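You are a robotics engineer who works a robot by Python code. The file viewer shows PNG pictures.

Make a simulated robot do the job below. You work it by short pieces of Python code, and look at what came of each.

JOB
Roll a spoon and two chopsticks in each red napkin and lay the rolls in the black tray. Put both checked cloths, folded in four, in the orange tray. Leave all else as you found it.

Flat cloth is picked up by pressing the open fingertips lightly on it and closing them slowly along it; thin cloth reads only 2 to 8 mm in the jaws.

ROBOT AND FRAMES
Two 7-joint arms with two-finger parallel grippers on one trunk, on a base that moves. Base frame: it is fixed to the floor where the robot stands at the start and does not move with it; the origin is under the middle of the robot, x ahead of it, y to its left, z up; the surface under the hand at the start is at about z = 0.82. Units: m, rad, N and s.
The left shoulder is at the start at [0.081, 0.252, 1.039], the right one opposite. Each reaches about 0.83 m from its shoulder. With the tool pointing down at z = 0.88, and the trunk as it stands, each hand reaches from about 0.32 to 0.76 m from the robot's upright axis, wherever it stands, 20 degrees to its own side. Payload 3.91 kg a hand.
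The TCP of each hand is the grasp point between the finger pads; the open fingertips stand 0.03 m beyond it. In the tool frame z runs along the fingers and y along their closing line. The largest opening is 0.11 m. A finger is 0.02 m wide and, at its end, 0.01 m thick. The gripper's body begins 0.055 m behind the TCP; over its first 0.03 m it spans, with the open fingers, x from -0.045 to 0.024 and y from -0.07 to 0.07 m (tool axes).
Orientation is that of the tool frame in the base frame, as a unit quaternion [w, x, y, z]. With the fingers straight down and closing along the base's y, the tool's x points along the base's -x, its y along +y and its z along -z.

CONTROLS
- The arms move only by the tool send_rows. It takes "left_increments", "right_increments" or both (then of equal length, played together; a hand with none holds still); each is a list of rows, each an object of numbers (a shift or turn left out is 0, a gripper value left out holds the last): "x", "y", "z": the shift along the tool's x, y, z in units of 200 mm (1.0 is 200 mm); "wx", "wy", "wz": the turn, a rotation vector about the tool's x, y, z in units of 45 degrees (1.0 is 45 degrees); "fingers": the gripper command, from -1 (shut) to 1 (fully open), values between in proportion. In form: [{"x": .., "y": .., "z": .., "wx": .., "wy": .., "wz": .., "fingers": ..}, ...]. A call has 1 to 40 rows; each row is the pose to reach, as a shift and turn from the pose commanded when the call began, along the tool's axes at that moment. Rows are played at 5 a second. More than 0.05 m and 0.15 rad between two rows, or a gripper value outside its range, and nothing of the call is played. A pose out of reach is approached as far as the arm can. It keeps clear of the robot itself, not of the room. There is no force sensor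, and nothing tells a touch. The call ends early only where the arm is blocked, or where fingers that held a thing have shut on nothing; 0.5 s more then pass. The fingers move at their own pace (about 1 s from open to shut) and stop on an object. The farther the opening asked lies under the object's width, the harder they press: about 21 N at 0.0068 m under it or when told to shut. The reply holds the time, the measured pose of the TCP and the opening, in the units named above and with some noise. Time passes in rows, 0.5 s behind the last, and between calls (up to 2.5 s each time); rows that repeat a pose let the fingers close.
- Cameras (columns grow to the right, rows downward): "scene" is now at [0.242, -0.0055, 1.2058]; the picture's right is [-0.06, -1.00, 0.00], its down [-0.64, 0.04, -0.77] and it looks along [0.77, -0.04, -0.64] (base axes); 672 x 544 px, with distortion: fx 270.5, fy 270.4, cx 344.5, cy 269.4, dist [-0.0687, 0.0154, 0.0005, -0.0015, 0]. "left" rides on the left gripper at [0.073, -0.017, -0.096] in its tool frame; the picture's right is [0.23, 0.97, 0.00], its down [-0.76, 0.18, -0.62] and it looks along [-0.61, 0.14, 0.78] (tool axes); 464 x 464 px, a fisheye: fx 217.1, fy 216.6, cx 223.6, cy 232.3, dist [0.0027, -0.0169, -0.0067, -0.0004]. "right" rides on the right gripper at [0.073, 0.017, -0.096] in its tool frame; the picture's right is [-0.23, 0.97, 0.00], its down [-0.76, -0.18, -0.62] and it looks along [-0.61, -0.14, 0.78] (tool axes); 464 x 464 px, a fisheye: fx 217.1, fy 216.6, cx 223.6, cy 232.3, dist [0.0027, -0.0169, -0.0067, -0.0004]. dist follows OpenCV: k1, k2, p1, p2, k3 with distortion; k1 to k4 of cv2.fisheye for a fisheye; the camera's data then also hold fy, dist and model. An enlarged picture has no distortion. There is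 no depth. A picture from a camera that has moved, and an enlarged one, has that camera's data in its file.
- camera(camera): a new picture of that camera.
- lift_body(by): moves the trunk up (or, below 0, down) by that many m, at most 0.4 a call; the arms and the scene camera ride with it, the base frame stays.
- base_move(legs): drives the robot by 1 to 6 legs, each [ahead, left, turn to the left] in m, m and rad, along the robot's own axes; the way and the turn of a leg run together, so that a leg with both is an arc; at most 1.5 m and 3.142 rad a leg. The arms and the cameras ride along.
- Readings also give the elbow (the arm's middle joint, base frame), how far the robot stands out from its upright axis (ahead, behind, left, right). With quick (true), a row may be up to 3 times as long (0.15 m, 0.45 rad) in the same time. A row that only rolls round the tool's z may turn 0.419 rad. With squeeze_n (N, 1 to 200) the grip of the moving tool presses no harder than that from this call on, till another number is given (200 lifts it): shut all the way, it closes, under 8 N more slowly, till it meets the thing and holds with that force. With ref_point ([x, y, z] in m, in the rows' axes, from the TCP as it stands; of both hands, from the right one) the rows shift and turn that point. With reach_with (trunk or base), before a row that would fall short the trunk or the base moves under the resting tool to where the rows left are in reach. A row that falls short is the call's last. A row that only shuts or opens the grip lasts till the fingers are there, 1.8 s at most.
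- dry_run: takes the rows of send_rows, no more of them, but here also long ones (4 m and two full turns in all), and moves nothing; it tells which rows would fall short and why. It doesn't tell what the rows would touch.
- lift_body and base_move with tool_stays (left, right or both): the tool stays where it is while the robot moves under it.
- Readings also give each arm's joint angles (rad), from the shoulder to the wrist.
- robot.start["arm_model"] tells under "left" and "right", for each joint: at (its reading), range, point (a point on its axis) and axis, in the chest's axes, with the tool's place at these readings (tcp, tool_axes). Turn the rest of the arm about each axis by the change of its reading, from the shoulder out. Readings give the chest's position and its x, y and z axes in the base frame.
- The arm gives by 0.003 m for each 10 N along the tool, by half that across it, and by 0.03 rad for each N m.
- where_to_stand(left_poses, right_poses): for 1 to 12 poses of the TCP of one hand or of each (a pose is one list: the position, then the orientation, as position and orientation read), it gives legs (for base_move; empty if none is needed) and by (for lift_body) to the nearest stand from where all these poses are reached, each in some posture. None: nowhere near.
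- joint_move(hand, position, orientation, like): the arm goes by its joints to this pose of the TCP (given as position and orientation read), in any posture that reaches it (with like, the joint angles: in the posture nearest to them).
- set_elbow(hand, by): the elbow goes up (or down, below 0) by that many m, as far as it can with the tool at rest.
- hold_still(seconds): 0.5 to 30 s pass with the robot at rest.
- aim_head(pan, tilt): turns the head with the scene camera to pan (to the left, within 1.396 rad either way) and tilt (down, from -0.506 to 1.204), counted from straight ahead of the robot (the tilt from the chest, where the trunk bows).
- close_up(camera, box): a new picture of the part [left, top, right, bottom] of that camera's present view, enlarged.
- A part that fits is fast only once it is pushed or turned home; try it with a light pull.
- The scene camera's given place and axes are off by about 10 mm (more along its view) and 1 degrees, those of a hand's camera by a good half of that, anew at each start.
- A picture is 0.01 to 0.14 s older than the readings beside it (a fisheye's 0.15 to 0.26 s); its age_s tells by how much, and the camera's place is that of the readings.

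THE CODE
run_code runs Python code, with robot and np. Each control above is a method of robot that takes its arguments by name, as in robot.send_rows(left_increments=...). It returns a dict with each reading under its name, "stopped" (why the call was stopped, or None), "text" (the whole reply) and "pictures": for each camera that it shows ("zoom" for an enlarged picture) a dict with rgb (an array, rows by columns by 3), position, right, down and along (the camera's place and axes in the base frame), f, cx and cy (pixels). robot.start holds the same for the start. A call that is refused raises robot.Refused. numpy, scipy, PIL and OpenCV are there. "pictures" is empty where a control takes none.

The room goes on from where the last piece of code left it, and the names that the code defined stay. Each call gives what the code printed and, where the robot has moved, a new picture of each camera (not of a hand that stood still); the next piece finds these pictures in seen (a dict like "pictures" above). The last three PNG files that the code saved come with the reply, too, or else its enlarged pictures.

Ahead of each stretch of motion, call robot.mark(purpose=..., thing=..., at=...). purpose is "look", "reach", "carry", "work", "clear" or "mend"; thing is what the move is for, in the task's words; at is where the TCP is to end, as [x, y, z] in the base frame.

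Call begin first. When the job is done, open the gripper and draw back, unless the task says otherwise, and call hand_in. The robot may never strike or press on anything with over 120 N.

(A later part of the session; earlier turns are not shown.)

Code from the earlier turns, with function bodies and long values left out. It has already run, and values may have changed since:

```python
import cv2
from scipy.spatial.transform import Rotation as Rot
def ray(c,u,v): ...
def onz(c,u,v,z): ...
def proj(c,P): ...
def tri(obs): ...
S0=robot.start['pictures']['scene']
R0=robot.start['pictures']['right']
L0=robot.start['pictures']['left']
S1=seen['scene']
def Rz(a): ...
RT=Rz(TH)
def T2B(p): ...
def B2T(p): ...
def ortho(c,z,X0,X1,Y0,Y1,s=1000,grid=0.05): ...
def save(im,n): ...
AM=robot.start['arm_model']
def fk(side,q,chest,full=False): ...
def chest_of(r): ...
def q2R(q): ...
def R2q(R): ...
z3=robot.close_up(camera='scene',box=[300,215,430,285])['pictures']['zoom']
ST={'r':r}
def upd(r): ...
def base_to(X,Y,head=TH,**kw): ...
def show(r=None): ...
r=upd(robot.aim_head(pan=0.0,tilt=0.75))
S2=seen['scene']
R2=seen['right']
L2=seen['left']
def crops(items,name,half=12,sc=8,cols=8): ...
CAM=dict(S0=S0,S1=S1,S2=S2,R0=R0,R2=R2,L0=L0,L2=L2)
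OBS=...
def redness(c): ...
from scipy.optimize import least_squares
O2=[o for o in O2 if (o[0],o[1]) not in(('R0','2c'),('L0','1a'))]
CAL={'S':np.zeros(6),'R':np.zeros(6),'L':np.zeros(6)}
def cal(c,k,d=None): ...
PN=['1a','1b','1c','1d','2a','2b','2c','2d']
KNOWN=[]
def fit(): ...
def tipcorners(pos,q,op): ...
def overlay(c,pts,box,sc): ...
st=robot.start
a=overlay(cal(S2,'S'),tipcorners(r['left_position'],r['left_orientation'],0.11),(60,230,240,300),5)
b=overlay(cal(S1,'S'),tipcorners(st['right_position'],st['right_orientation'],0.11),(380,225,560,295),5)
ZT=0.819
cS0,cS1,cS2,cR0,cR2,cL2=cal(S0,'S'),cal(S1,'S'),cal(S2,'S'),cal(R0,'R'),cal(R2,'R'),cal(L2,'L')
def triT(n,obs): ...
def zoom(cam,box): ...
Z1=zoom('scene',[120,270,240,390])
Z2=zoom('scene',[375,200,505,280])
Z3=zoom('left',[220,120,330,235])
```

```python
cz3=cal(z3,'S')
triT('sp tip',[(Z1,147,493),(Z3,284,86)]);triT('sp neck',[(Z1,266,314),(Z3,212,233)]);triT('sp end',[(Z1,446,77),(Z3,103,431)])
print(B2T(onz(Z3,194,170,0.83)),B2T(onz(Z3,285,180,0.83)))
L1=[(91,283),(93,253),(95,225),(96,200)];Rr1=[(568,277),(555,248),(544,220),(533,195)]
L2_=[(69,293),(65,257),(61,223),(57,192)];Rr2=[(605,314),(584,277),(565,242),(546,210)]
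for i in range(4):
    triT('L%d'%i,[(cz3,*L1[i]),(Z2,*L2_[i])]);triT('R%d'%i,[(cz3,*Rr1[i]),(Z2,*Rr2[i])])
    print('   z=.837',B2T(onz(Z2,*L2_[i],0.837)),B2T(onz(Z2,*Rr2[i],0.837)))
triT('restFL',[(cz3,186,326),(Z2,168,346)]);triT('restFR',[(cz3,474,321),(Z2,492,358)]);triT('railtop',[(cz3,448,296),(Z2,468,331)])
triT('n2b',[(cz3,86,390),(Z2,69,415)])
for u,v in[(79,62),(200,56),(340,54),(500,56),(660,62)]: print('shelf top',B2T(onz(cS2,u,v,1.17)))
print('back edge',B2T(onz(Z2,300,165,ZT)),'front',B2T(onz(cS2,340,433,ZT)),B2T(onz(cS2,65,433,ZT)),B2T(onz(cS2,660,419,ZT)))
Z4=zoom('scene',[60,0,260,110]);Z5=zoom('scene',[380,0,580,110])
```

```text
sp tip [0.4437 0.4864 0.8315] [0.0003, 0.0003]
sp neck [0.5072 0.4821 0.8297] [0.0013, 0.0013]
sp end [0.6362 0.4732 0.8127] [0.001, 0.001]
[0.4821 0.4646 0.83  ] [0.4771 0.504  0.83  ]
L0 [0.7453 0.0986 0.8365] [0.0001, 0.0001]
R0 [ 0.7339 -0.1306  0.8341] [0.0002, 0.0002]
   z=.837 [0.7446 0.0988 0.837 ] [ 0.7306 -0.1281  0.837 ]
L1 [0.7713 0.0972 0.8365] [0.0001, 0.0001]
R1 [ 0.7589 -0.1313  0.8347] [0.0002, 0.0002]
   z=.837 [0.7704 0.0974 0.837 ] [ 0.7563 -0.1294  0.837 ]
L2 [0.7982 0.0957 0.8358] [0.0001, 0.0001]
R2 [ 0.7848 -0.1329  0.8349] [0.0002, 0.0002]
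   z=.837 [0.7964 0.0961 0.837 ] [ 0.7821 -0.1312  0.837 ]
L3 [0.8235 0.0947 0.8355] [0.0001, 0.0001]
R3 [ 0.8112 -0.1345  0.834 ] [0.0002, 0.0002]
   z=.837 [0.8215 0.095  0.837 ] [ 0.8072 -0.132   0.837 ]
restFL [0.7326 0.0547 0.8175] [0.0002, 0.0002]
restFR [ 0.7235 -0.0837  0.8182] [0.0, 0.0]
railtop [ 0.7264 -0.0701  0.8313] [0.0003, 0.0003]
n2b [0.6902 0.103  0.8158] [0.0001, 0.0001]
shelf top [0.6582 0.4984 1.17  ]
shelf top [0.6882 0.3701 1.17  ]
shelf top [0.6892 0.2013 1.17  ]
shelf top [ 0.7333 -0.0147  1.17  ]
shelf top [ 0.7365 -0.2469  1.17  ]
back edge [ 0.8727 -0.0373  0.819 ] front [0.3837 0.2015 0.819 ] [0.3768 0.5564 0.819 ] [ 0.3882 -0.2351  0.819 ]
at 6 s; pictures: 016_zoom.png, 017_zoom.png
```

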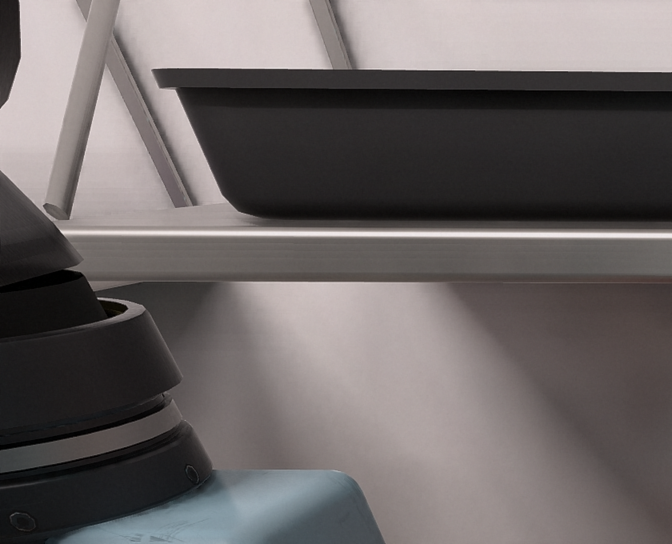

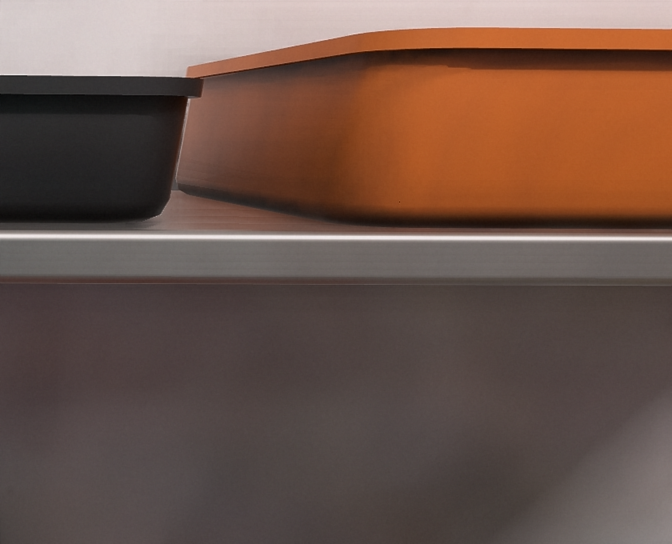

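```python
from scipy.interpolate import PchipInterpolator, CubicHermiteSpline
RD=np.diag([-1.,1,-1])
def ori(yaw=0,tx=0,ty=0):
    # table frame; tx>0: fingers point away from the robot; ty>0: fingers point to the left
    return Rot.from_rotvec([np.radians(ty),0,0]).as_matrix()@Rot.from_rotvec([0,-np.radians(tx),0]).as_matrix()@Rz(np.radians(yaw))@RD
CMD={}
def sync(sides=('left','right'),g=True):
    r=ST['r']
    for s in sides:
        CMD[s]=dict(p=B2T(r[s+'_position']),R=RT.T@q2R(r[s+'_orientation']),g=CMD[s]['g'] if s in CMD else r[s+'_opening'])
sync()
def W(p=None,R=None,g=None,v=0.032,n=None): return dict(p=p,R=R,g=g,v=v,n=n)
def fill(s,wps,c=None):
    c=c or CMD[s];P=[c['p']];Rs=[c['R']];G=[c['g']];N=[]
    for w in wps:
        P.append(np.array(w['p'],float) if w['p'] is not None else P[-1]);Rs.append(w['R'] if w['R'] is not None else Rs[-1]);G.append(w['g'] if w['g'] is not None else G[-1])
        d=np.linalg.norm(P[-1]-P[-2]);a=Rot.from_matrix(Rs[-2].T@Rs[-1]).magnitude()
        N.append(w['n'] or max(1,int(np.ceil(max(d/w['v'],a/0.115)))))
    return np.array(P),Rs,np.array(G),N
def sample(P,Rs,G,N):
    t=np.r_[0,np.cumsum(N)];tt=np.arange(1,t[-1]+1)
    rv=np.array([Rot.from_matrix(R@Rs[0].T).as_rotvec() for R in Rs])
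    Yv=np.c_[P,rv]
    d=PchipInterpolator(t,Yv).derivative()(t);d[0]=(Yv[1]-Yv[0])/N[0]*0.6;d[-1]=(Yv[-1]-Yv[-2])/N[-1]*0.4
    y=CubicHermiteSpline(t,Yv,d)(tt);g=np.interp(tt,t,G)
    return [dict(p=y[i,:3],R=Rot.from_rotvec(y[i,3:]).as_matrix()@Rs[0],g=g[i]) for i in range(len(tt))]
def okrows(c,poses):
    q=[c]+poses
    return all(np.linalg.norm(a['p']-b['p'])<0.0485 and Rot.from_matrix(a['R'].T@b['R']).magnitude()<0.146 for a,b in zip(q,q[1:]))
def plan(L=None,R=None):
    F={s:fill(s,w) for s,w in(('left',L),('right',R)) if w}
    if len(F)==2 and len(L)==len(R):
        N=[max(a,b) for a,b in zip(F['left'][3],F['right'][3])];F={s:f[:3]+(N,) for s,f in F.items()}
    for k in np.arange(1,3,0.1):
        out={s:sample(f[0],f[1],f[2],[int(np.ceil(n*k-1e-6)) for n in f[3]]) for s,f in F.items()}
        if all(okrows(CMD[s],o) for s,o in out.items()): break
    n=max(len(o) for o in out.values())
    return {s:o+[o[-1]]*(n-len(o)) for s,o in out.items()}
def torows(c,poses):
    rows=[]
    for q in poses:
        d=c['R'].T@(q['p']-c['p'])/0.2;w=Rot.from_matrix(c['R'].T@q['R']).as_rotvec()/(np.pi/4)
        rows.append(dict(x=float(d[0]),y=float(d[1]),z=float(d[2]),wx=float(w[0]),wy=float(w[1]),wz=float(w[2]),fingers=float(np.clip(2*q['g']/0.11-1,-1,1))))
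    return rows
def dry(L=None,R=None):
    pl=plan(L,R);n=len(next(iter(pl.values())));idx=np.unique(np.linspace(0,n-1,min(n,40)).round().astype(int))
    r=robot.dry_run(**{s+'_increments':torows(CMD[s],[o[i] for i in idx]) for s,o in pl.items()});print(n,'rows:',r['text']);return pl
def play(pl,**kw):
    n=len(next(iter(pl.values())));k=int(np.ceil(n/40));b=np.linspace(0,n,k+1).round().astype(int)
    for i,j in zip(b,b[1:]):
        r=upd(robot.send_rows(**{s+'_increments':torows(CMD[s],o[i:j]) for s,o in pl.items()},**kw))
        bad=bool(r.get('stopped'))
        for s,o in pl.items():
            CMD[s]=dict(o[j-1]);e=B2T(r[s+'_position'])-CMD[s]['p'];a=Rot.from_matrix(CMD[s]['R'].T@RT.T@q2R(r[s+'_orientation'])).magnitude()
            print(s,'err mm',(e*1000).round(1),'rad %.3f'%a,'open',r[s+'_opening'])
            if np.linalg.norm(e)>0.012 or a>0.08: bad=True
        if bad:
            print(r['text']);sync(list(pl));raise RuntimeError('move ended short')
    return r
def move(L=None,R=None,**kw): return play(plan(L,R),**kw)
def mark(purpose,thing,p): robot.mark(purpose=purpose,thing=thing,at=[float(v) for v in T2B(p)])
def ik(side,poses,q0=None,chest=None):
    q=np.array(q0 if q0 is not None else ST['r'][side+'_joint angles'],float);chest=chest or chest_of(ST['r']);rg=np.array(AM[side]['range']);out=[]
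    for t in poses:
        for it in range(30):
            P,RR,pts,axs=fk(side,q,chest,True)
            e=np.r_[T2B(t['p'])-P,0.3*Rot.from_matrix(RT@t['R']@RR.T).as_rotvec()]
            if np.linalg.norm(e)<2e-4:break
            J=np.array([np.r_[np.cross(a,P-p),0.3*a] for p,a in zip(pts,axs)]).T
            q=np.clip(q+J.T@np.linalg.solve(J@J.T+1e-4*np.eye(6),e),rg[:,0],rg[:,1])
        out.append((q.copy(),np.linalg.norm(e),B2T(np.array(pts))))
    return out
def shelfgap(pts):
    def dist(p): return np.hypot(max(0.615-p[0],0),max(1.153-p[2],p[2]-(1.175 if p[0]<0.6 else 1.22),0))
    seg=[pts[3]+(pts[4]-pts[3])*u for u in(0,.5)]+[pts[4]+(pts[5]-pts[4])*u for u in np.linspace(0,1,6)]
    rad=[.065,.065,.062,.06,.058,.055,.052,.05]
    return min([dist(p)-r for p,r in zip(seg,rad)]+[dist(pts[6])-0.05])
def check(pl):
    for s,o in pl.items():
        res=ik(s,o);gp=[shelfgap(x[2]) for x in res]
        print(s,'ik err %.4f'%max(x[1] for x in res),'shelf gap min %.3f at row %d'%(min(gp),int(np.argmin(gp))),'end q',res[-1][0].round(2),'elbow',res[-1][2][3].round(3))
def gapnow():
    r=ST['r'];print('shelf gaps',[round(shelfgap(B2T(np.array(fk(s,r[s+'_joint angles'],chest_of(r),True)[2]))),3) for s in('left','right')])
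Lw=[W([0.535,0.478,0.90],ori(-4),0.04)]
Rw=[W([0.50,-0.08,0.905],ori(-65),0.07),W([0.66,-0.012,0.885],ori(-93),0.045),W([0.751,-0.008,0.885])]
pl=dry(Lw,Rw);check(pl)
```

```text
19 rows: every row is in reach
left ik err 0.0000 shelf gap min 0.048 at row 4 end q [ 2.4   0.99 -1.71  1.98  1.71 -1.58  0.91] elbow [0.339 0.716 1.083]
right ik err 0.0007 shelf gap min 0.026 at row 13 end q [ 2.05  0.24 -1.07  0.73 -2.    1.8  -1.11] elbow [ 0.463 -0.104  1.018]
at 6 s; pictures: scene
```

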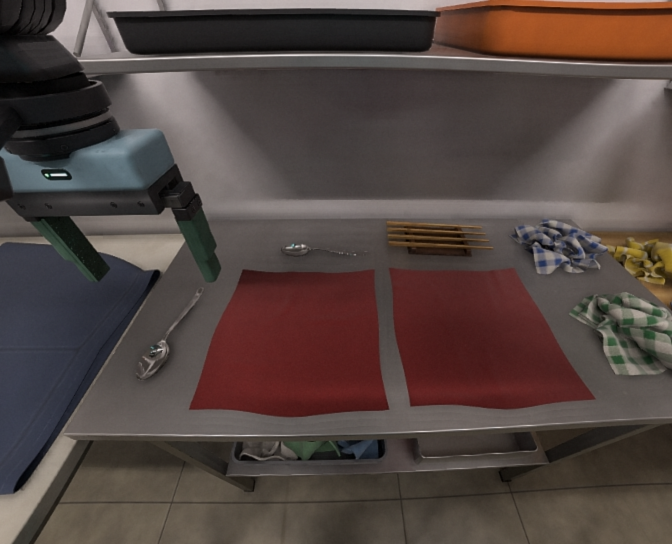

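```python
mark("reach","spoon and two chopsticks",[0.55,-0.03,0.885])
Lw=[W([0.535,0.478,0.895],ori(-4),0.04)]
Rw=[W([0.45,-0.12,0.925],ori(-52),0.075),W([0.55,-0.03,0.885],ori(-93),0.045)]
r=move(Lw,Rw);show();gapnow()
```

```text
left err mm [ 0.1 -0.  -0.2] rad 0.005 open 0.0401
right err mm [ 0.  -0.  -1.1] rad 0.007 open 0.045
t 9.4 base [0.0559 0.1983] head -0.001 chest [0.1186 0.2023 1.0491] trunk [-0.3, 0.214]
left [0.5351 0.478  0.8948] z [-0. -0. -1.] y [ 0.07  1.   -0.  ] open 0.0401 elb [0.339 0.717 1.081] q [2.389, 0.995, -1.712, 1.977, 1.709, -1.569, 0.909]
right [ 0.55   -0.03    0.8839] z [-0.   -0.01 -1.  ] y [ 1.   -0.06 -0.  ] open 0.045 elb [ 0.36  -0.239  1.195] q [-0.298, 2.477, 0.777, 1.913, -1.143, 1.131, -0.585]
shelf gaps [np.float64(0.055), np.float64(0.051)]
at 9 s; pictures: scene, right, left
```

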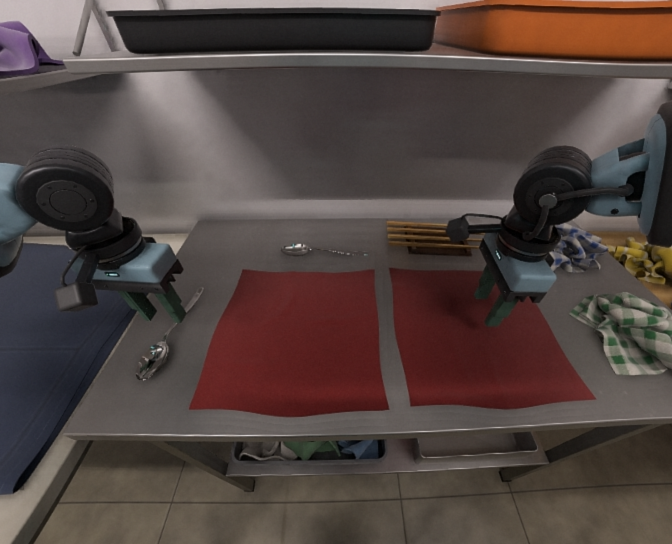

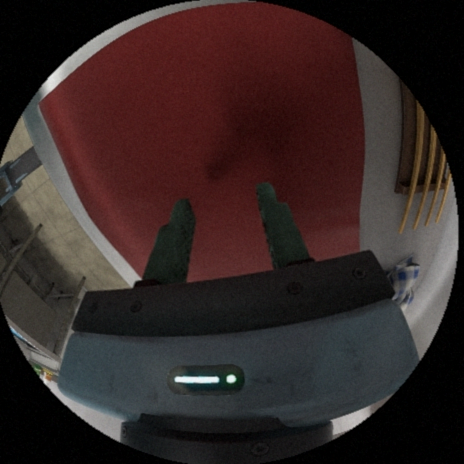

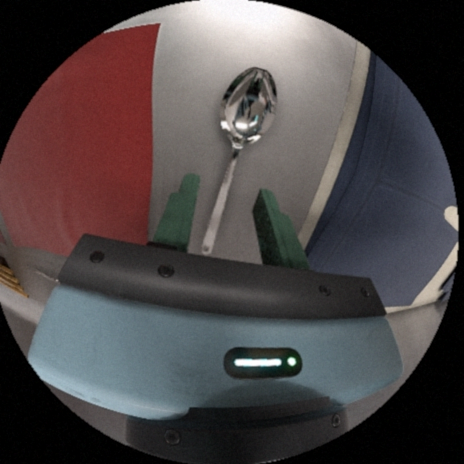

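```python
S3,R3,L3=seen['scene'],seen['right'],seen['left']
Rw=[W([0.751,-0.008,0.880])]
pl=dry(None,Rw);check(pl)
for x in ik('right',pl['right']): print(x[0].round(2),x[2][3].round(3),x[2][4].round(3),round(shelfgap(x[2]),3))
Z6=zoom('left',[160,50,320,270]);Z7=zoom('right',[330,80,460,250]);Z8=zoom('scene',[440,110,672,340])
def mk(c,ptsT,col=(255,0,255),im=None,gain=1.3):
    im=np.clip(c['rgb']*gain,0,255).astype(np.uint8) if im is None else im
    for u,v in proj(c,T2B(ptsT)): cv2.circle(im,(int(round(u)),int(round(v))),2,col,-1)
    return im
def tipsT(s):
    r=ST['r'];return B2T(np.array(tipcorners(r[s+'_position'],r[s+'_orientation'],r[s+'_opening'])))
a=mk(Z6,tipsT('left'));a=mk(Z6,[[0.4437,0.4864,0.8315],[0.5072,0.4821,0.8297],[0.6362,0.4732,0.82]],(0,255,0),a)
STK=np.array([[0.7453,0.0986,0.8365],[0.7339,-0.1306,0.8341],[0.7713,0.0972,0.8365],[0.7589,-0.1313,0.8347],[0.7982,0.0957,0.8358],[0.7848,-0.1329,0.8349],[0.8235,0.0947,0.8355],[0.8112,-0.1345,0.834]])
b=mk(Z7,STK,(0,255,0),gain=1.8)
save(np.hstack([a,b]),'a.png');save(mk(Z8,tipsT('right')),'b.png')
```

```text
7 rows: right hand would fall short: row 4, 5, 6, 7 (row 4: joint 2 at its end (1 is at the shoulder); short by 0.005 m and 0.0 rad; another posture of the arm reaches the last pose; with reach_with the robot looks for a place from which the rows are in reach)
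right ik err 0.1504 shelf gap min 0.011 at row 2 end q [-0.92  2.57  1.55  0.89 -1.53  1.61 -0.99] elbow [ 0.428 -0.207  1.055]
[-0.34  2.51  0.79  1.82 -1.12  1.14 -0.64] [ 0.371 -0.23   1.191] [ 0.452 -0.174  1.161] 0.038
[-0.39  2.56  0.82  1.69 -1.09  1.16 -0.7 ] [ 0.386 -0.215  1.183] [ 0.471 -0.164  1.157] 0.022
[-0.53  2.57  0.97  1.52 -1.16  1.27 -0.75] [ 0.404 -0.211  1.151] [ 0.493 -0.164  1.134] 0.011
[-0.69  2.57  1.18  1.33 -1.27  1.41 -0.8 ] [ 0.419 -0.209  1.111] [ 0.513 -0.169  1.105] 0.013
[-0.83  2.57  1.39  1.14 -1.4   1.53 -0.87] [ 0.426 -0.208  1.078] [ 0.526 -0.182  1.079] 0.022
[-0.9   2.57  1.51  0.98 -1.49  1.59 -0.94] [ 0.428 -0.207  1.061] [ 0.53  -0.196  1.065] 0.029
[-0.92  2.57  1.55  0.89 -1.53  1.61 -0.99] [ 0.428 -0.207  1.055] [ 0.531 -0.206  1.06 ] 0.032
at 9 s; pictures: scene, a.png, b.png
```

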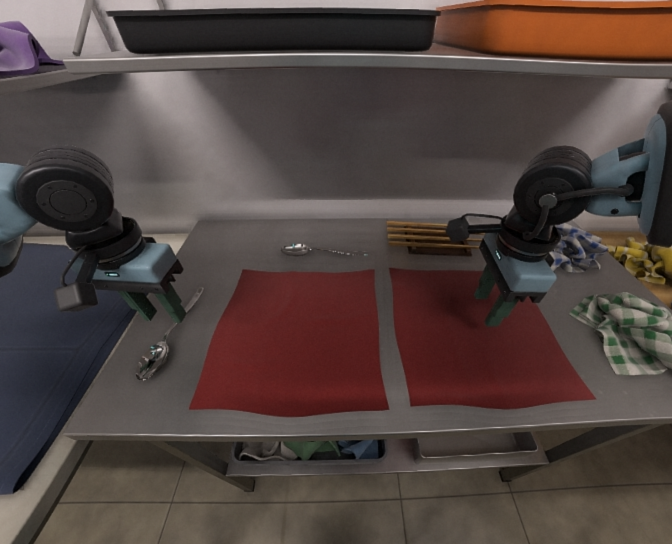

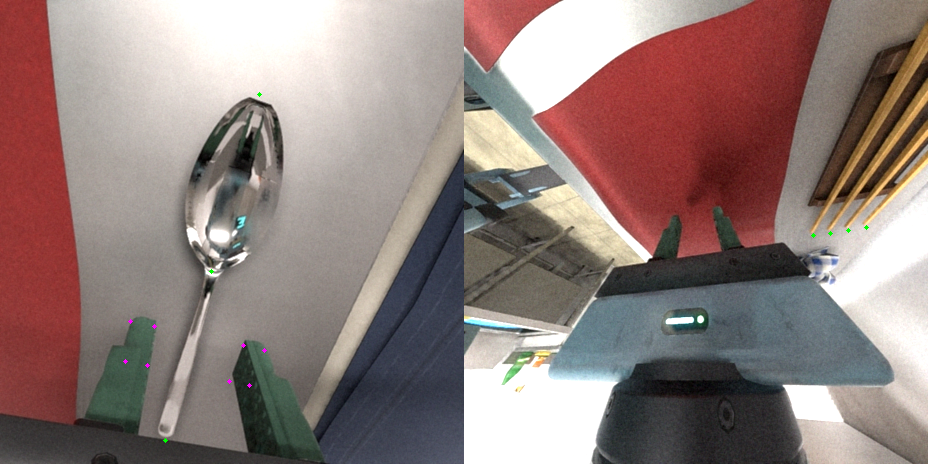

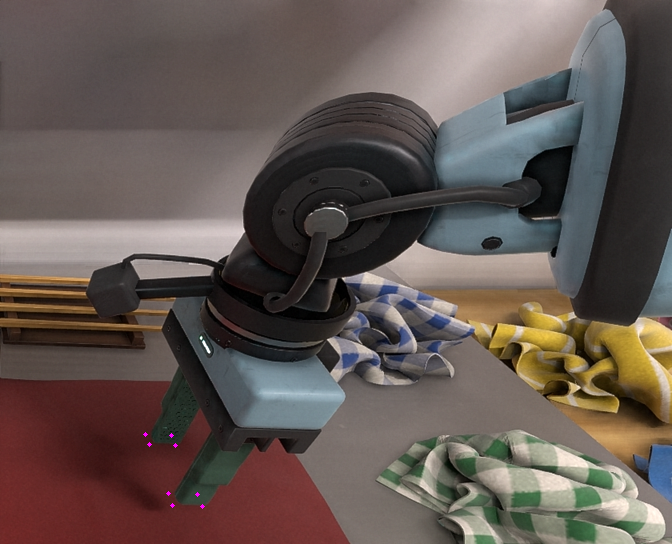

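```python
def simj(side,q0,q1,n=11):
    ch=chest_of(ST['r'])
    for u in np.linspace(0,1,n):
        q=np.array(q0)*(1-u)+np.array(q1)*u
        P,RR,pts,axs=fk(side,q,ch,True);pts=B2T(np.array(pts))
        print('%.1f'%u,'tcp',B2T(P).round(2),'wrist',pts[5].round(2),'elb',pts[3].round(2),'gap %.2f'%shelfgap(pts))
qc=ST['r']['right_joint angles']
tgt=dict(p=np.array([0.46,-0.12,0.96]),R=ori(87))
qt=ik('right',[tgt],q0=[2.4,0.99,-1.71,1.98,1.71,-1.58,-0.6])[0];print(qt[0],qt[1],qt[2][3])
pl=plan(None,[W([0.42,-0.17,0.96],ori(-70))]);qs=ik('right',pl['right'])[-1][0];print(qs)
print('from lifted');simj('right',qs,qt[0])
print('from here');simj('right',qc,qt[0])
qt2=ik('right',[dict(p=tgt['p'],R=ori(-93))],q0=[2.4,0.99,-1.71,1.98,-1.43,1.58,-0.6])[0];print(qt2[0],qt2[1])
print('same wrist');simj('right',qs,qt2[0])
```

```text
[ 2.5505  1.2191 -1.6415  2.1742  1.8531 -1.7381 -0.5486] 9.070800485754337e-07 [ 0.2657 -0.3525  1.0906]
[ 0.2265  1.7968  0.6509  2.2543 -1.2291  1.6492 -1.1159]
from lifted
0.0 tcp [ 0.42 -0.17  0.96] wrist [ 0.42 -0.17  1.15] elb [ 0.19 -0.37  1.12] gap 0.14
0.1 tcp [ 0.42 -0.1   0.98] wrist [ 0.41 -0.19  1.15] elb [ 0.17 -0.38  1.1 ] gap 0.15
0.2 tcp [ 0.44 -0.05  1.04] wrist [ 0.41 -0.21  1.14] elb [ 0.16 -0.38  1.08] gap 0.15
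0.3 tcp [ 0.48 -0.04  1.11] wrist [ 0.41 -0.22  1.13] elb [ 0.16 -0.38  1.06] gap 0.14
0.4 tcp [ 0.52 -0.07  1.16] wrist [ 0.41 -0.22  1.12] elb [ 0.16 -0.38  1.05] gap 0.12
0.5 tcp [ 0.57 -0.1   1.17] wrist [ 0.42 -0.21  1.12] elb [ 0.18 -0.38  1.03] gap 0.10
0.6 tcp [ 0.61 -0.13  1.14] wrist [ 0.43 -0.2   1.12] elb [ 0.2  -0.38  1.03] gap 0.09
0.7 tcp [ 0.62 -0.13  1.08] wrist [ 0.44 -0.18  1.12] elb [ 0.22 -0.37  1.03] gap 0.08
0.8 tcp [ 0.59 -0.11  1.01] wrist [ 0.45 -0.16  1.13] elb [ 0.24 -0.37  1.04] gap 0.09
0.9 tcp [ 0.54 -0.11  0.97] wrist [ 0.46 -0.14  1.14] elb [ 0.26 -0.36  1.06] gap 0.10
1.0 tcp [ 0.46 -0.12  0.96] wrist [ 0.46 -0.12  1.15] elb [ 0.27 -0.35  1.09] gap 0.11
from here
0.0 tcp [ 0.55 -0.03  0.88] wrist [ 0.55 -0.03  1.07] elb [ 0.36 -0.24  1.2 ] gap 0.05
0.1 tcp [ 0.56 -0.05  0.94] wrist [ 0.53 -0.11  1.12] elb [ 0.29 -0.28  1.23] gap 0.04
0.2 tcp [ 0.59 -0.08  1.02] wrist [ 0.5  -0.19  1.15] elb [ 0.23 -0.31  1.23] gap 0.05
0.3 tcp [ 0.61 -0.15  1.09] wrist [ 0.46 -0.25  1.16] elb [ 0.17 -0.34  1.21] gap 0.06
0.4 tcp [ 0.61 -0.22  1.13] wrist [ 0.43 -0.28  1.15] elb [ 0.13 -0.36  1.17] gap 0.08
0.5 tcp [ 0.6  -0.29  1.12] wrist [ 0.42 -0.3   1.13] elb [ 0.12 -0.37  1.12] gap 0.10
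0.6 tcp [ 0.6  -0.31  1.07] wrist [ 0.42 -0.29  1.11] elb [ 0.13 -0.38  1.08] gap 0.10
0.7 tcp [ 0.6  -0.28  1.01] wrist [ 0.43 -0.26  1.1 ] elb [ 0.15 -0.38  1.05] gap 0.10
0.8 tcp [ 0.58 -0.21  0.97] wrist [ 0.45 -0.22  1.11] elb [ 0.19 -0.38  1.04] gap 0.10
0.9 tcp [ 0.53 -0.15  0.95] wrist [ 0.46 -0.17  1.13] elb [ 0.24 -0.37  1.05] gap 0.11
1.0 tcp [ 0.46 -0.12  0.96] wrist [ 0.46 -0.12  1.15] elb [ 0.27 -0.35  1.09] gap 0.11
[ 2.5506  1.2184 -1.6418  2.1737 -1.2886  1.7378 -0.5485] 9.007210686922532e-07
same wrist
0.0 tcp [ 0.42 -0.17  0.96] wrist [ 0.42 -0.17  1.15] elb [ 0.19 -0.37  1.12] gap 0.14
0.1 tcp [ 0.41 -0.19  0.96] wrist [ 0.41 -0.19  1.15] elb [ 0.17 -0.38  1.1 ] gap 0.15
0.2 tcp [ 0.41 -0.19  0.95] wrist [ 0.41 -0.21  1.14] elb [ 0.16 -0.38  1.08] gap 0.16
0.3 tcp [ 0.41 -0.19  0.94] wrist [ 0.41 -0.22  1.13] elb [ 0.16 -0.38  1.06] gap 0.16
0.4 tcp [ 0.42 -0.19  0.94] wrist [ 0.41 -0.22  1.12] elb [ 0.16 -0.38  1.05] gap 0.15
0.5 tcp [ 0.42 -0.17  0.93] wrist [ 0.42 -0.21  1.12] elb [ 0.18 -0.38  1.03] gap 0.15
0.6 tcp [ 0.43 -0.16  0.93] wrist [ 0.43 -0.2   1.12] elb [ 0.2  -0.38  1.03] gap 0.14
0.7 tcp [ 0.44 -0.14  0.93] wrist [ 0.44 -0.18  1.12] elb [ 0.22 -0.37  1.03] gap 0.13
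0.8 tcp [ 0.45 -0.13  0.94] wrist [ 0.45 -0.16  1.13] elb [ 0.24 -0.37  1.04] gap 0.12
0.9 tcp [ 0.45 -0.12  0.95] wrist [ 0.46 -0.14  1.14] elb [ 0.26 -0.36  1.06] gap 0.11
1.0 tcp [ 0.46 -0.12  0.96] wrist [ 0.46 -0.12  1.15] elb [ 0.27 -0.35  1.09] gap 0.10
at 9 s; pictures: none, as the robot has not moved
```

```python
triT('tip',[(Z3,284,86),(Z6,254,100)]);triT('neck',[(Z3,212,233),(Z6,213,273)]);triT('end',[(Z3,103,431),(Z6,164,434)])
triT('tip S',[(Z1,147,493),(Z6,254,100)]);triT('neck S',[(Z1,266,314),(Z6,213,273)]);triT('end S',[(Z1,446,77),(Z6,164,434)])
def corner(c,u,v,w=4):
    g=cv2.GaussianBlur(redness(c),(0,0),0.7)
    return [float(a) for a in cv2.cornerSubPix(g,np.array([[[u,v]]],np.float32),(w,w),(-1,-1),(3,50,0.01))[0,0]]
cL3=cal(L3,'L');cR3=cal(R3,'R')
u,v=corner(L3,160,22);print(u,v);triT('1a',[(cL3,u,v),(cL2,246.0,95.7)]);print(B2T(onz(cL3,u,v,ZT)))
u,v=corner(R3,40,102);print(u,v);triT('2d',[(cR3,u,v),(cal(R0,'R'),235.6,74.6),(cR2,286.4,189.9)]);print(B2T(onz(cR3,u,v,ZT)))
for u,v in[(205,310),(195,350),(180,390)]: print(B2T(onz(Z6,u,v,0.829)))
```

```text
tip [0.4445 0.4863 0.8298] [0.0013, 0.0013]
neck [0.5076 0.4834 0.8278] [0.0008, 0.0008]
end [0.6307 0.4716 0.8193] [0.0002, 0.0002]
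tip S [0.4448 0.4858 0.831 ] [0.0009, 0.0009]
neck S [0.5089 0.483  0.8278] [0.0006, 0.0006]
end S [0.6359 0.4719 0.8143] [0.0, 0.0]
159.04359436035156 23.36562728881836
1a [0.4109 0.4065 0.8149] [0.0001, 0.0001]
[0.4121 0.408  0.819 ]
38.49760055541992 102.96752166748047
2d [ 0.4368 -0.079   0.854 ] [0.1716, 0.0834, 0.0907]
[0.413  0.1128 0.819 ]
[0.5272 0.4828 0.829 ]
[0.5516 0.4817 0.829 ]
[0.5813 0.4771 0.829 ]
at 9 s; pictures: none, as the robot has not moved
```

```python
mark("reach","spoon",[0.533,0.4815,0.849])
Lw=[W([0.533,0.4815,0.862],None,0.03,n=3),W([0.533,0.4815,0.849],None,0.026,n=3),W(g=0.0,n=3)]
Rw=[W([0.42,-0.17,0.955],ori(-93),0.045,n=9)]
r=move(Lw,Rw);show()
tp=np.array([0.47,-0.11,0.95]);qt2=ik('right',[dict(p=tp,R=ori(-93))],q0=[2.4,0.99,-1.71,1.98,-1.43,1.58,-0.6])[0]
mark("reach","two chopsticks",tp)
r=upd(robot.joint_move(hand='right',position=[float(v) for v in T2B(tp)],orientation=R2q(RT@ori(-93)),like=[float(v) for v in qt2[0]]))
CMD['right']=dict(p=tp,R=ori(-93),g=0.045);show();gapnow()
Rw=[W([0.56,-0.04,0.885]),W([0.751,-0.008,0.880])]
pl=dry(None,Rw);check(pl)
```

```text
left err mm [ 0.2 -0.4  4.7] rad 0.005 open 0.0059
right err mm [-0.4  0.2  0.2] rad 0.006 open 0.045
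t 11.7 base [0.0559 0.1983] head -0.001 chest [0.118  0.2021 1.0491] trunk [-0.3, 0.214]
left [0.5332 0.4811 0.8537] z [ 0. -0. -1.] y [ 0.07  1.   -0.  ] open 0.0059 elb [0.338 0.719 1.063] q [2.309, 1.011, -1.738, 1.995, 1.625, -1.497, 0.913]
right [ 0.4196 -0.1698  0.9552] z [ 0.   -0.01 -1.  ] y [ 1.   -0.05  0.  ] open 0.045 elb [ 0.188 -0.371  1.113] q [0.204, 1.791, 0.663, 2.264, -1.246, 1.646, -0.709]
t 17.3 base [0.0559 0.1983] head -0.001 chest [0.1177 0.202  1.0506] trunk [-0.3, 0.214]
left [0.5332 0.4811 0.8537] z [ 0. -0. -1.] y [ 0.07  1.   -0.  ] open 0.0059 elb [0.337 0.719 1.064] q [2.306, 1.011, -1.742, 1.995, 1.623, -1.494, 0.913]
right [ 0.4693 -0.1101  0.95  ] z [ 0.  0. -1.] y [ 1.   -0.06  0.  ] open 0.045 elb [ 0.28  -0.348  1.082] q [2.433, 1.185, -1.553, 2.161, -1.33, 1.733, -0.522]
shelf gaps [np.float64(0.087), np.float64(0.097)]
12 rows: every row is in reach
right ik err 0.0001 shelf gap min 0.026 at row 9 end q [ 2.23  0.27 -1.64  0.72 -1.49  1.59 -1.07] elbow [ 0.461 -0.113  1.061]
at 17 s; pictures: scene, right, left
```

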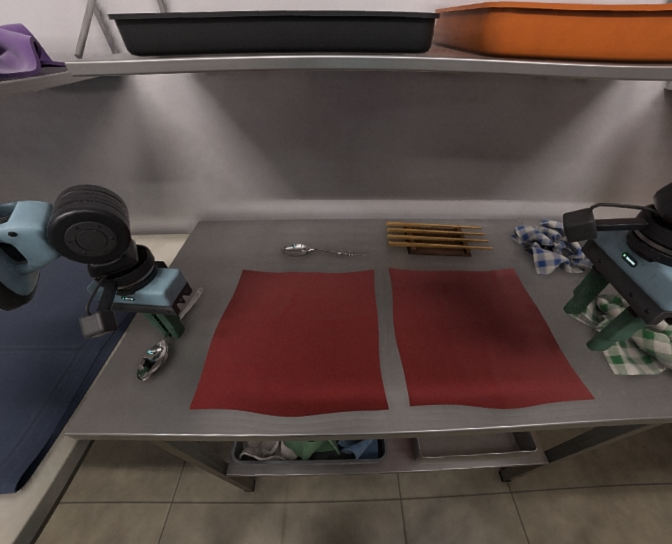

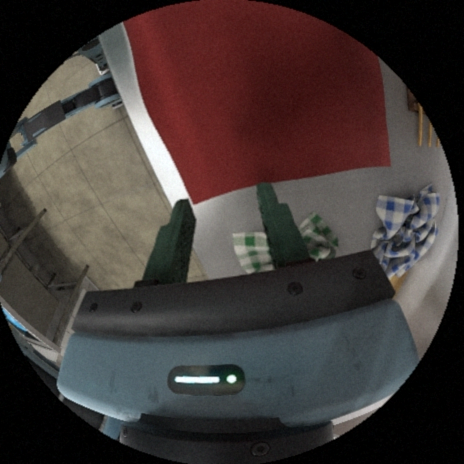

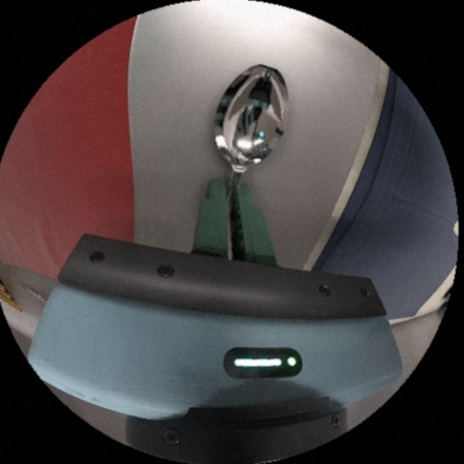

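```python
mark("reach","two chopsticks",[0.751,-0.008,0.882])
Lw=[W([0.530,0.4815,0.88],None,0.0,n=4),W([0.492,0.48,0.90],ori(-90),0.0)]
Rw=[W([0.56,-0.04,0.888],n=6),W([0.751,-0.008,0.882],n=13)]
r=move(Lw,Rw);show();gapnow()
R4=seen['right'] if False else robot.camera(camera='right')['pictures']['right'];cR4=cal(R4,'R')
Z9=zoom('right',[130,40,330,280])
a=mk(Z9,tipsT('right'),gain=1.6);a=mk(Z9,np.vstack([np.linspace(STK[2*i],STK[2*i+1],12) for i in range(4)]),(0,255,0),a);save(cv2.resize(a,None,fx=2,fy=2,interpolation=cv2.INTER_CUBIC),'a.png')
```

```text
left err mm [-0.2  0.2 -0.2] rad 0.004 open 0.0059
right err mm [-0.9  0.2 -0.5] rad 0.005 open 0.045
t 22.3 base [0.0559 0.1983] head -0.001 chest [0.1183 0.2024 1.0498] trunk [-0.3, 0.214]
left [0.4918 0.4802 0.8998] z [ 0. -0. -1.] y [ 1. -0.  0.] open 0.0059 elb [0.315 0.734 1.072] q [2.353, 1.086, -1.632, 2.143, 1.705, -1.611, -0.508]
right [ 0.7501 -0.0078  0.8815] z [ 0. -0. -1.] y [ 1.   -0.06  0.  ] open 0.045 elb [ 0.461 -0.115  1.062] q [2.236, 0.286, -1.641, 0.749, -1.489, 1.592, -1.058]
shelf gaps [np.float64(0.089), np.float64(0.026)]
at 22 s; pictures: scene, right, left, a.png
```

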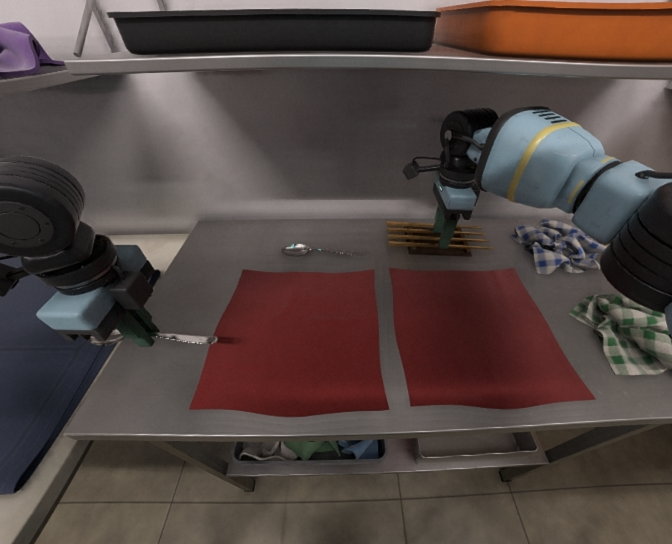

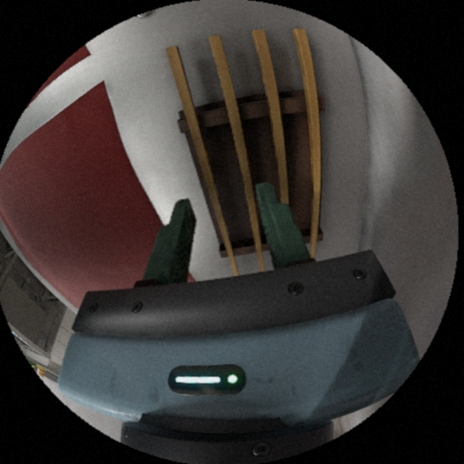

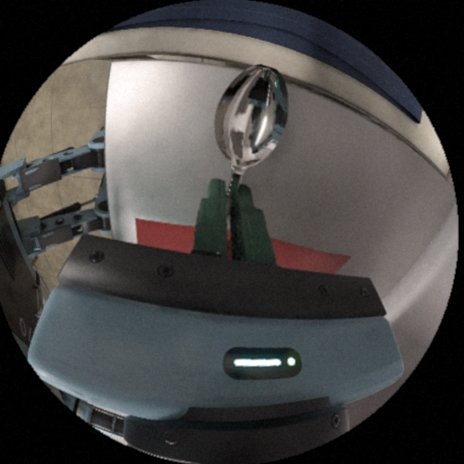

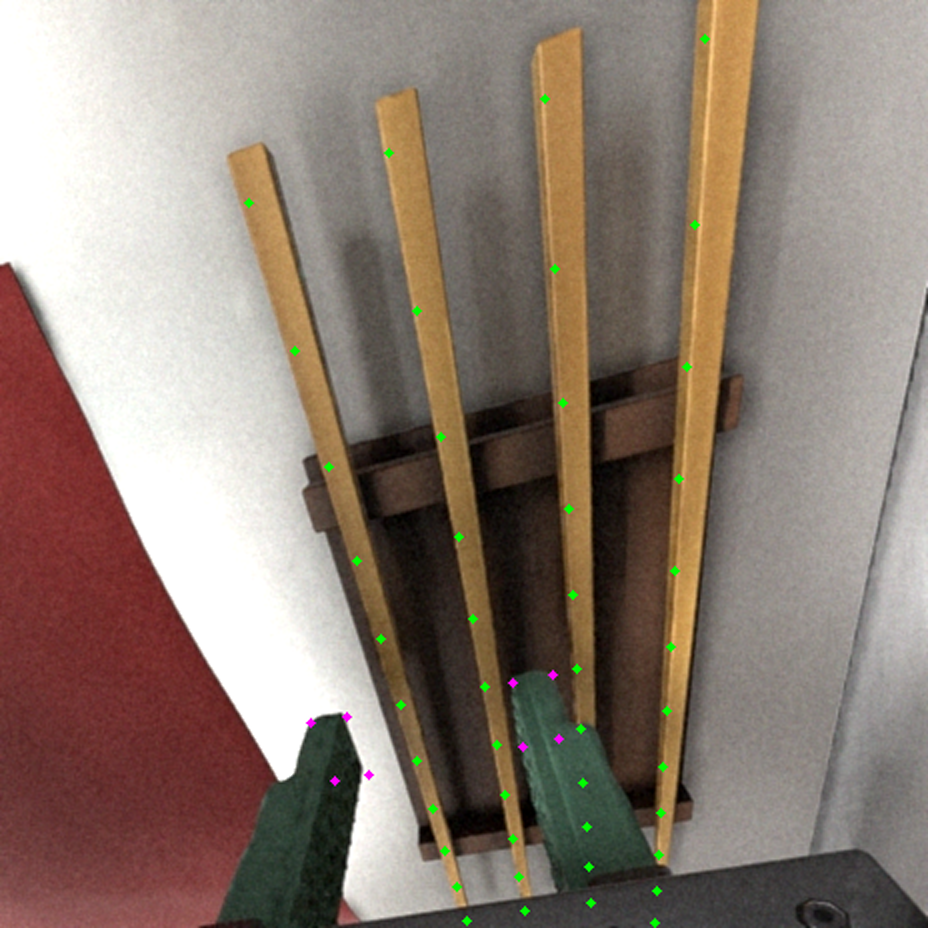

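```python
mark("reach","two chopsticks",[0.754,-0.006,0.860])
r=move(None,[W([0.754,-0.006,0.874],n=2),W([0.754,-0.006,0.860],n=3),W(g=0.012,n=4),W(g=0.0,n=2)]);show()
Z=zoom('right',[130,40,330,280])
```

```text
right err mm [ 0.4 -0.1 -0.1] rad 0.005 open 0.0103
t 35.3 base [0.0559 0.1983] head -0.001 chest [0.1183 0.2023 1.0498] trunk [-0.3, 0.214]
left [0.4923 0.4801 0.8999] z [ 0. -0. -1.] y [1. 0. 0.] open 0.0059 elb [0.316 0.733 1.072] q [2.353, 1.084, -1.632, 2.142, 1.705, -1.611, -0.508]
right [ 0.7544 -0.0061  0.8599] z [ 0. -0. -1.] y [ 1.   -0.05  0.  ] open 0.0103 elb [ 0.462 -0.108  1.051] q [2.201, 0.262, -1.646, 0.705, -1.499, 1.559, -1.084]
at 35 s; pictures: scene, right, 036_zoom.png
```

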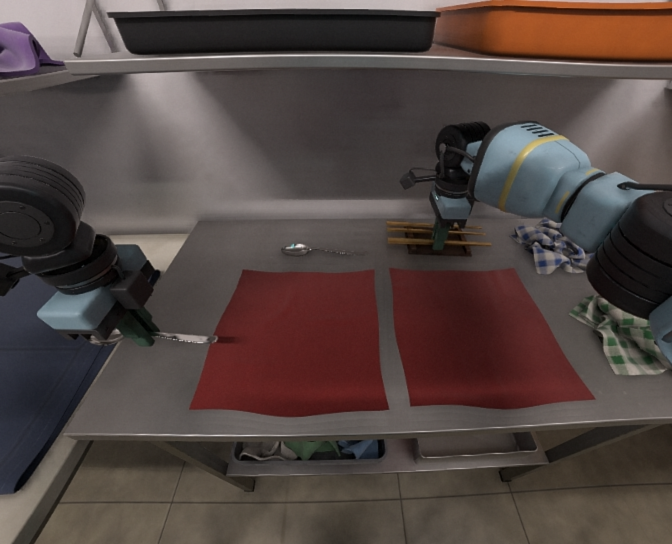

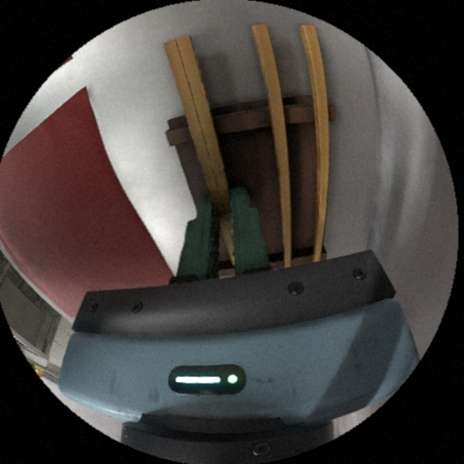

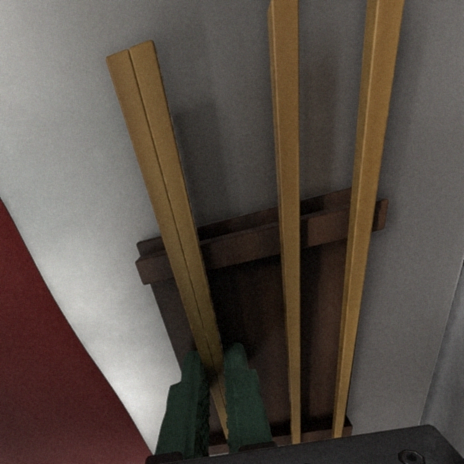

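```python
mark("carry","two chopsticks",[0.486,0.2805,0.856])
Rw=[W([0.750,-0.004,0.882],n=3),W([0.56,0.16,0.882],ori(-91)),W([0.488,0.272,0.868],ori(-90),v=0.028),W([0.486,0.2805,0.856],n=3)]
pl=dry(None,Rw);check(pl)
r=play(pl);show()
```

```text
19 rows: every row is in reach
right ik err 0.0002 shelf gap min 0.025 at row 5 end q [ 2.24  0.02 -1.64  1.63 -1.49  1.5   0.03] elbow [ 0.466 -0.027  1.065]
right err mm [0.3 0.3 0. ] rad 0.002 open 0.0103
t 39.6 base [0.0559 0.1983] head -0.001 chest [0.1184 0.2024 1.0494] trunk [-0.3, 0.214]
left [0.4923 0.4801 0.8999] z [ 0. -0. -1.] y [1. 0. 0.] open 0.0059 elb [0.316 0.733 1.076] q [2.379, 1.084, -1.662, 2.142, 1.712, -1.599, -0.508]
right [0.4863 0.2808 0.856 ] z [-0.  0. -1.] y [ 1. -0. -0.] open 0.0103 elb [ 0.467 -0.027  1.066] q [2.246, 0.017, -1.639, 1.63, -1.485, 1.496, 0.031]
at 40 s; pictures: scene, right
```

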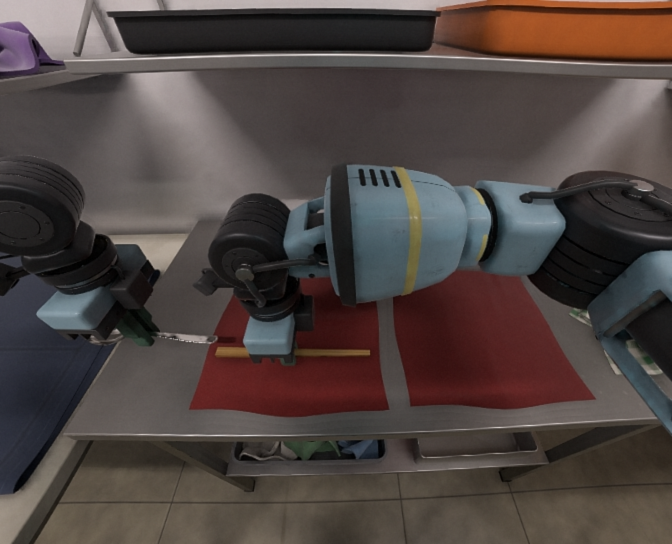

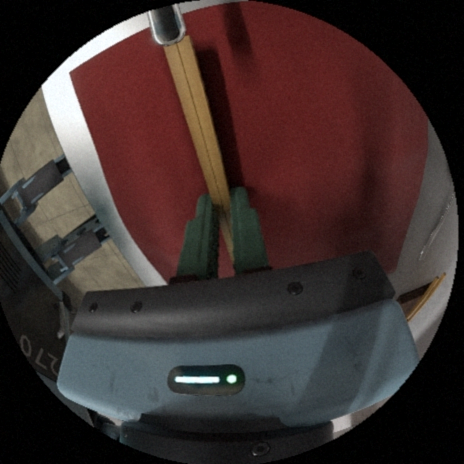

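```python
mark("clear","two chopsticks",[0.44,0.10,0.895])
r=move(None,[W([0.486,0.2805,0.853],n=1),W(g=0.026,n=3),W([0.486,0.275,0.88],n=3),W([0.44,0.10,0.895],None,0.035)])
mark("carry","spoon",[0.488,0.277,0.878])
r=move([W([0.489,0.31,0.89]),W([0.488,0.277,0.876],n=3)]);show()
Za=zoom('left',[120,20,340,280]);Zb=zoom('scene',[170,270,400,430])
```

```text
right err mm [-0.2 -0.1  0.6] rad 0.002 open 0.0353
left err mm [ 0.4 -0.6 -0.1] rad 0.009 open 0.0059
t 45.2 base [0.0559 0.1983] head -0.001 chest [0.1176 0.2022 1.0546] trunk [-0.305, 0.209]
left [0.4884 0.2764 0.8759] z [ 0.01  0.   -1.  ] y [1.   0.01 0.01] open 0.0059 elb [0.442 0.58  1.085] q [2.295, 0.482, -1.658, 2.005, 1.672, -1.503, -0.047]
right [0.4402 0.1003 0.8953] z [-0. -0. -1.] y [ 1. -0. -0.] open 0.0353 elb [ 0.425 -0.207  1.085] q [2.295, 0.578, -1.578, 2.199, -1.431, 1.56, 0.045]
at 45 s; pictures: scene, right, left, 043_zoom.png, 044_zoom.png
```

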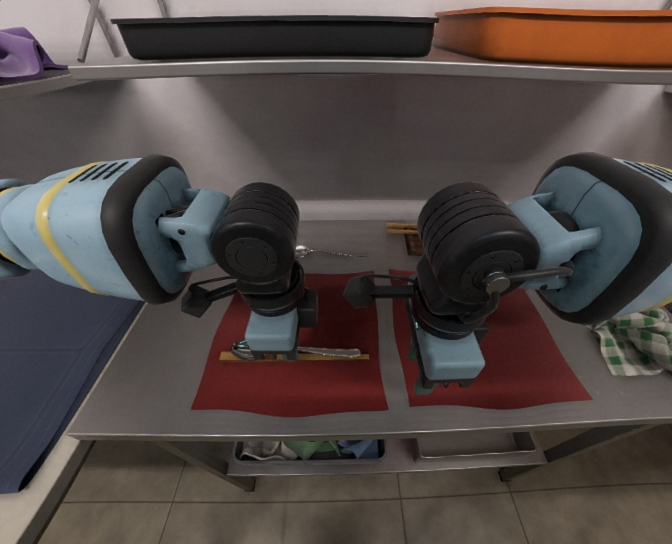

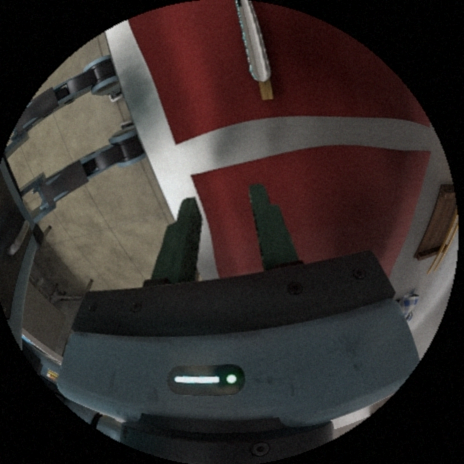

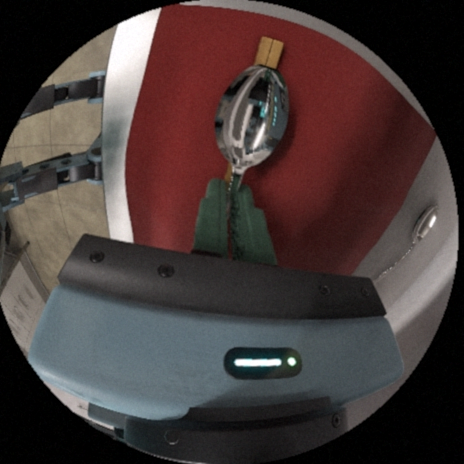

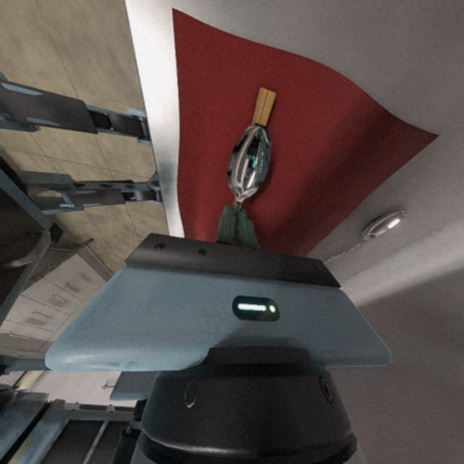

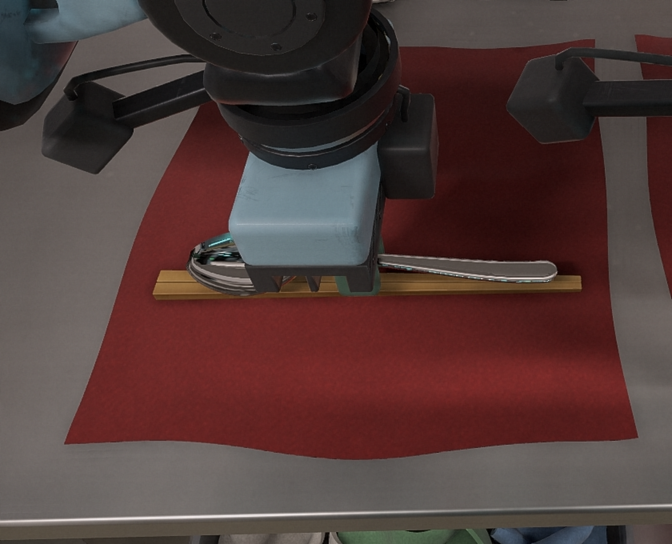

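```python
cL=cal(seen['left'],'L');print(B2T(onz(cL,271,39,0.830)),B2T(onz(cL,262,66,0.857)),B2T(onz(Zb,157,285,0.827)),B2T(onz(Zb,582,283,0.825)))
mark("carry","spoon",[0.487,0.277,0.863])
r=move([W([0.487,0.277,0.863],n=3),W(g=0.004,n=1),W(g=0.022,n=3)])
mark("reach","red napkin",[0.434,0.36,0.875])
r=move([W([0.487,0.280,0.888],n=3),W([0.438,0.355,0.888],None,0.032,n=4),W([0.434,0.36,0.872],n=3)],
       [W([0.44,0.105,0.893],n=3),W([0.435,0.17,0.885],None,0.032,n=4),W([0.434,0.18,0.872],n=3)]);show()
Zb=zoom('scene',[170,270,400,430])
```

```text
[0.4898 0.3873 0.83  ] [0.4856 0.3626 0.857 ] [0.4854 0.3845 0.827 ] [0.4871 0.1575 0.825 ]
left err mm [ 0.5 -0.1  0.3] rad 0.008 open 0.0221
left err mm [0.7 0.  0.6] rad 0.002 open 0.0322
right err mm [0.4 0.2 0.5] rad 0.005 open 0.0322
t 49.6 base [0.0559 0.1983] head -0.001 chest [0.1173 0.2026 1.0554] trunk [-0.305, 0.209]
left [0.4347 0.36   0.8726] z [ 0. -0. -1.] y [1. 0. 0.] open 0.0322 elb [0.392 0.665 1.08 ] q [2.302, 0.777, -1.669, 2.309, 1.655, -1.504, -0.04]
right [0.4344 0.1802 0.8725] z [ 0. -0. -1.] y [ 1. -0.  0.] open 0.0322 elb [ 0.457 -0.127  1.074] q [2.248, 0.319, -1.604, 2.07, -1.496, 1.527, 0.173]
at 50 s; pictures: scene, right, left, 048_zoom.png
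```

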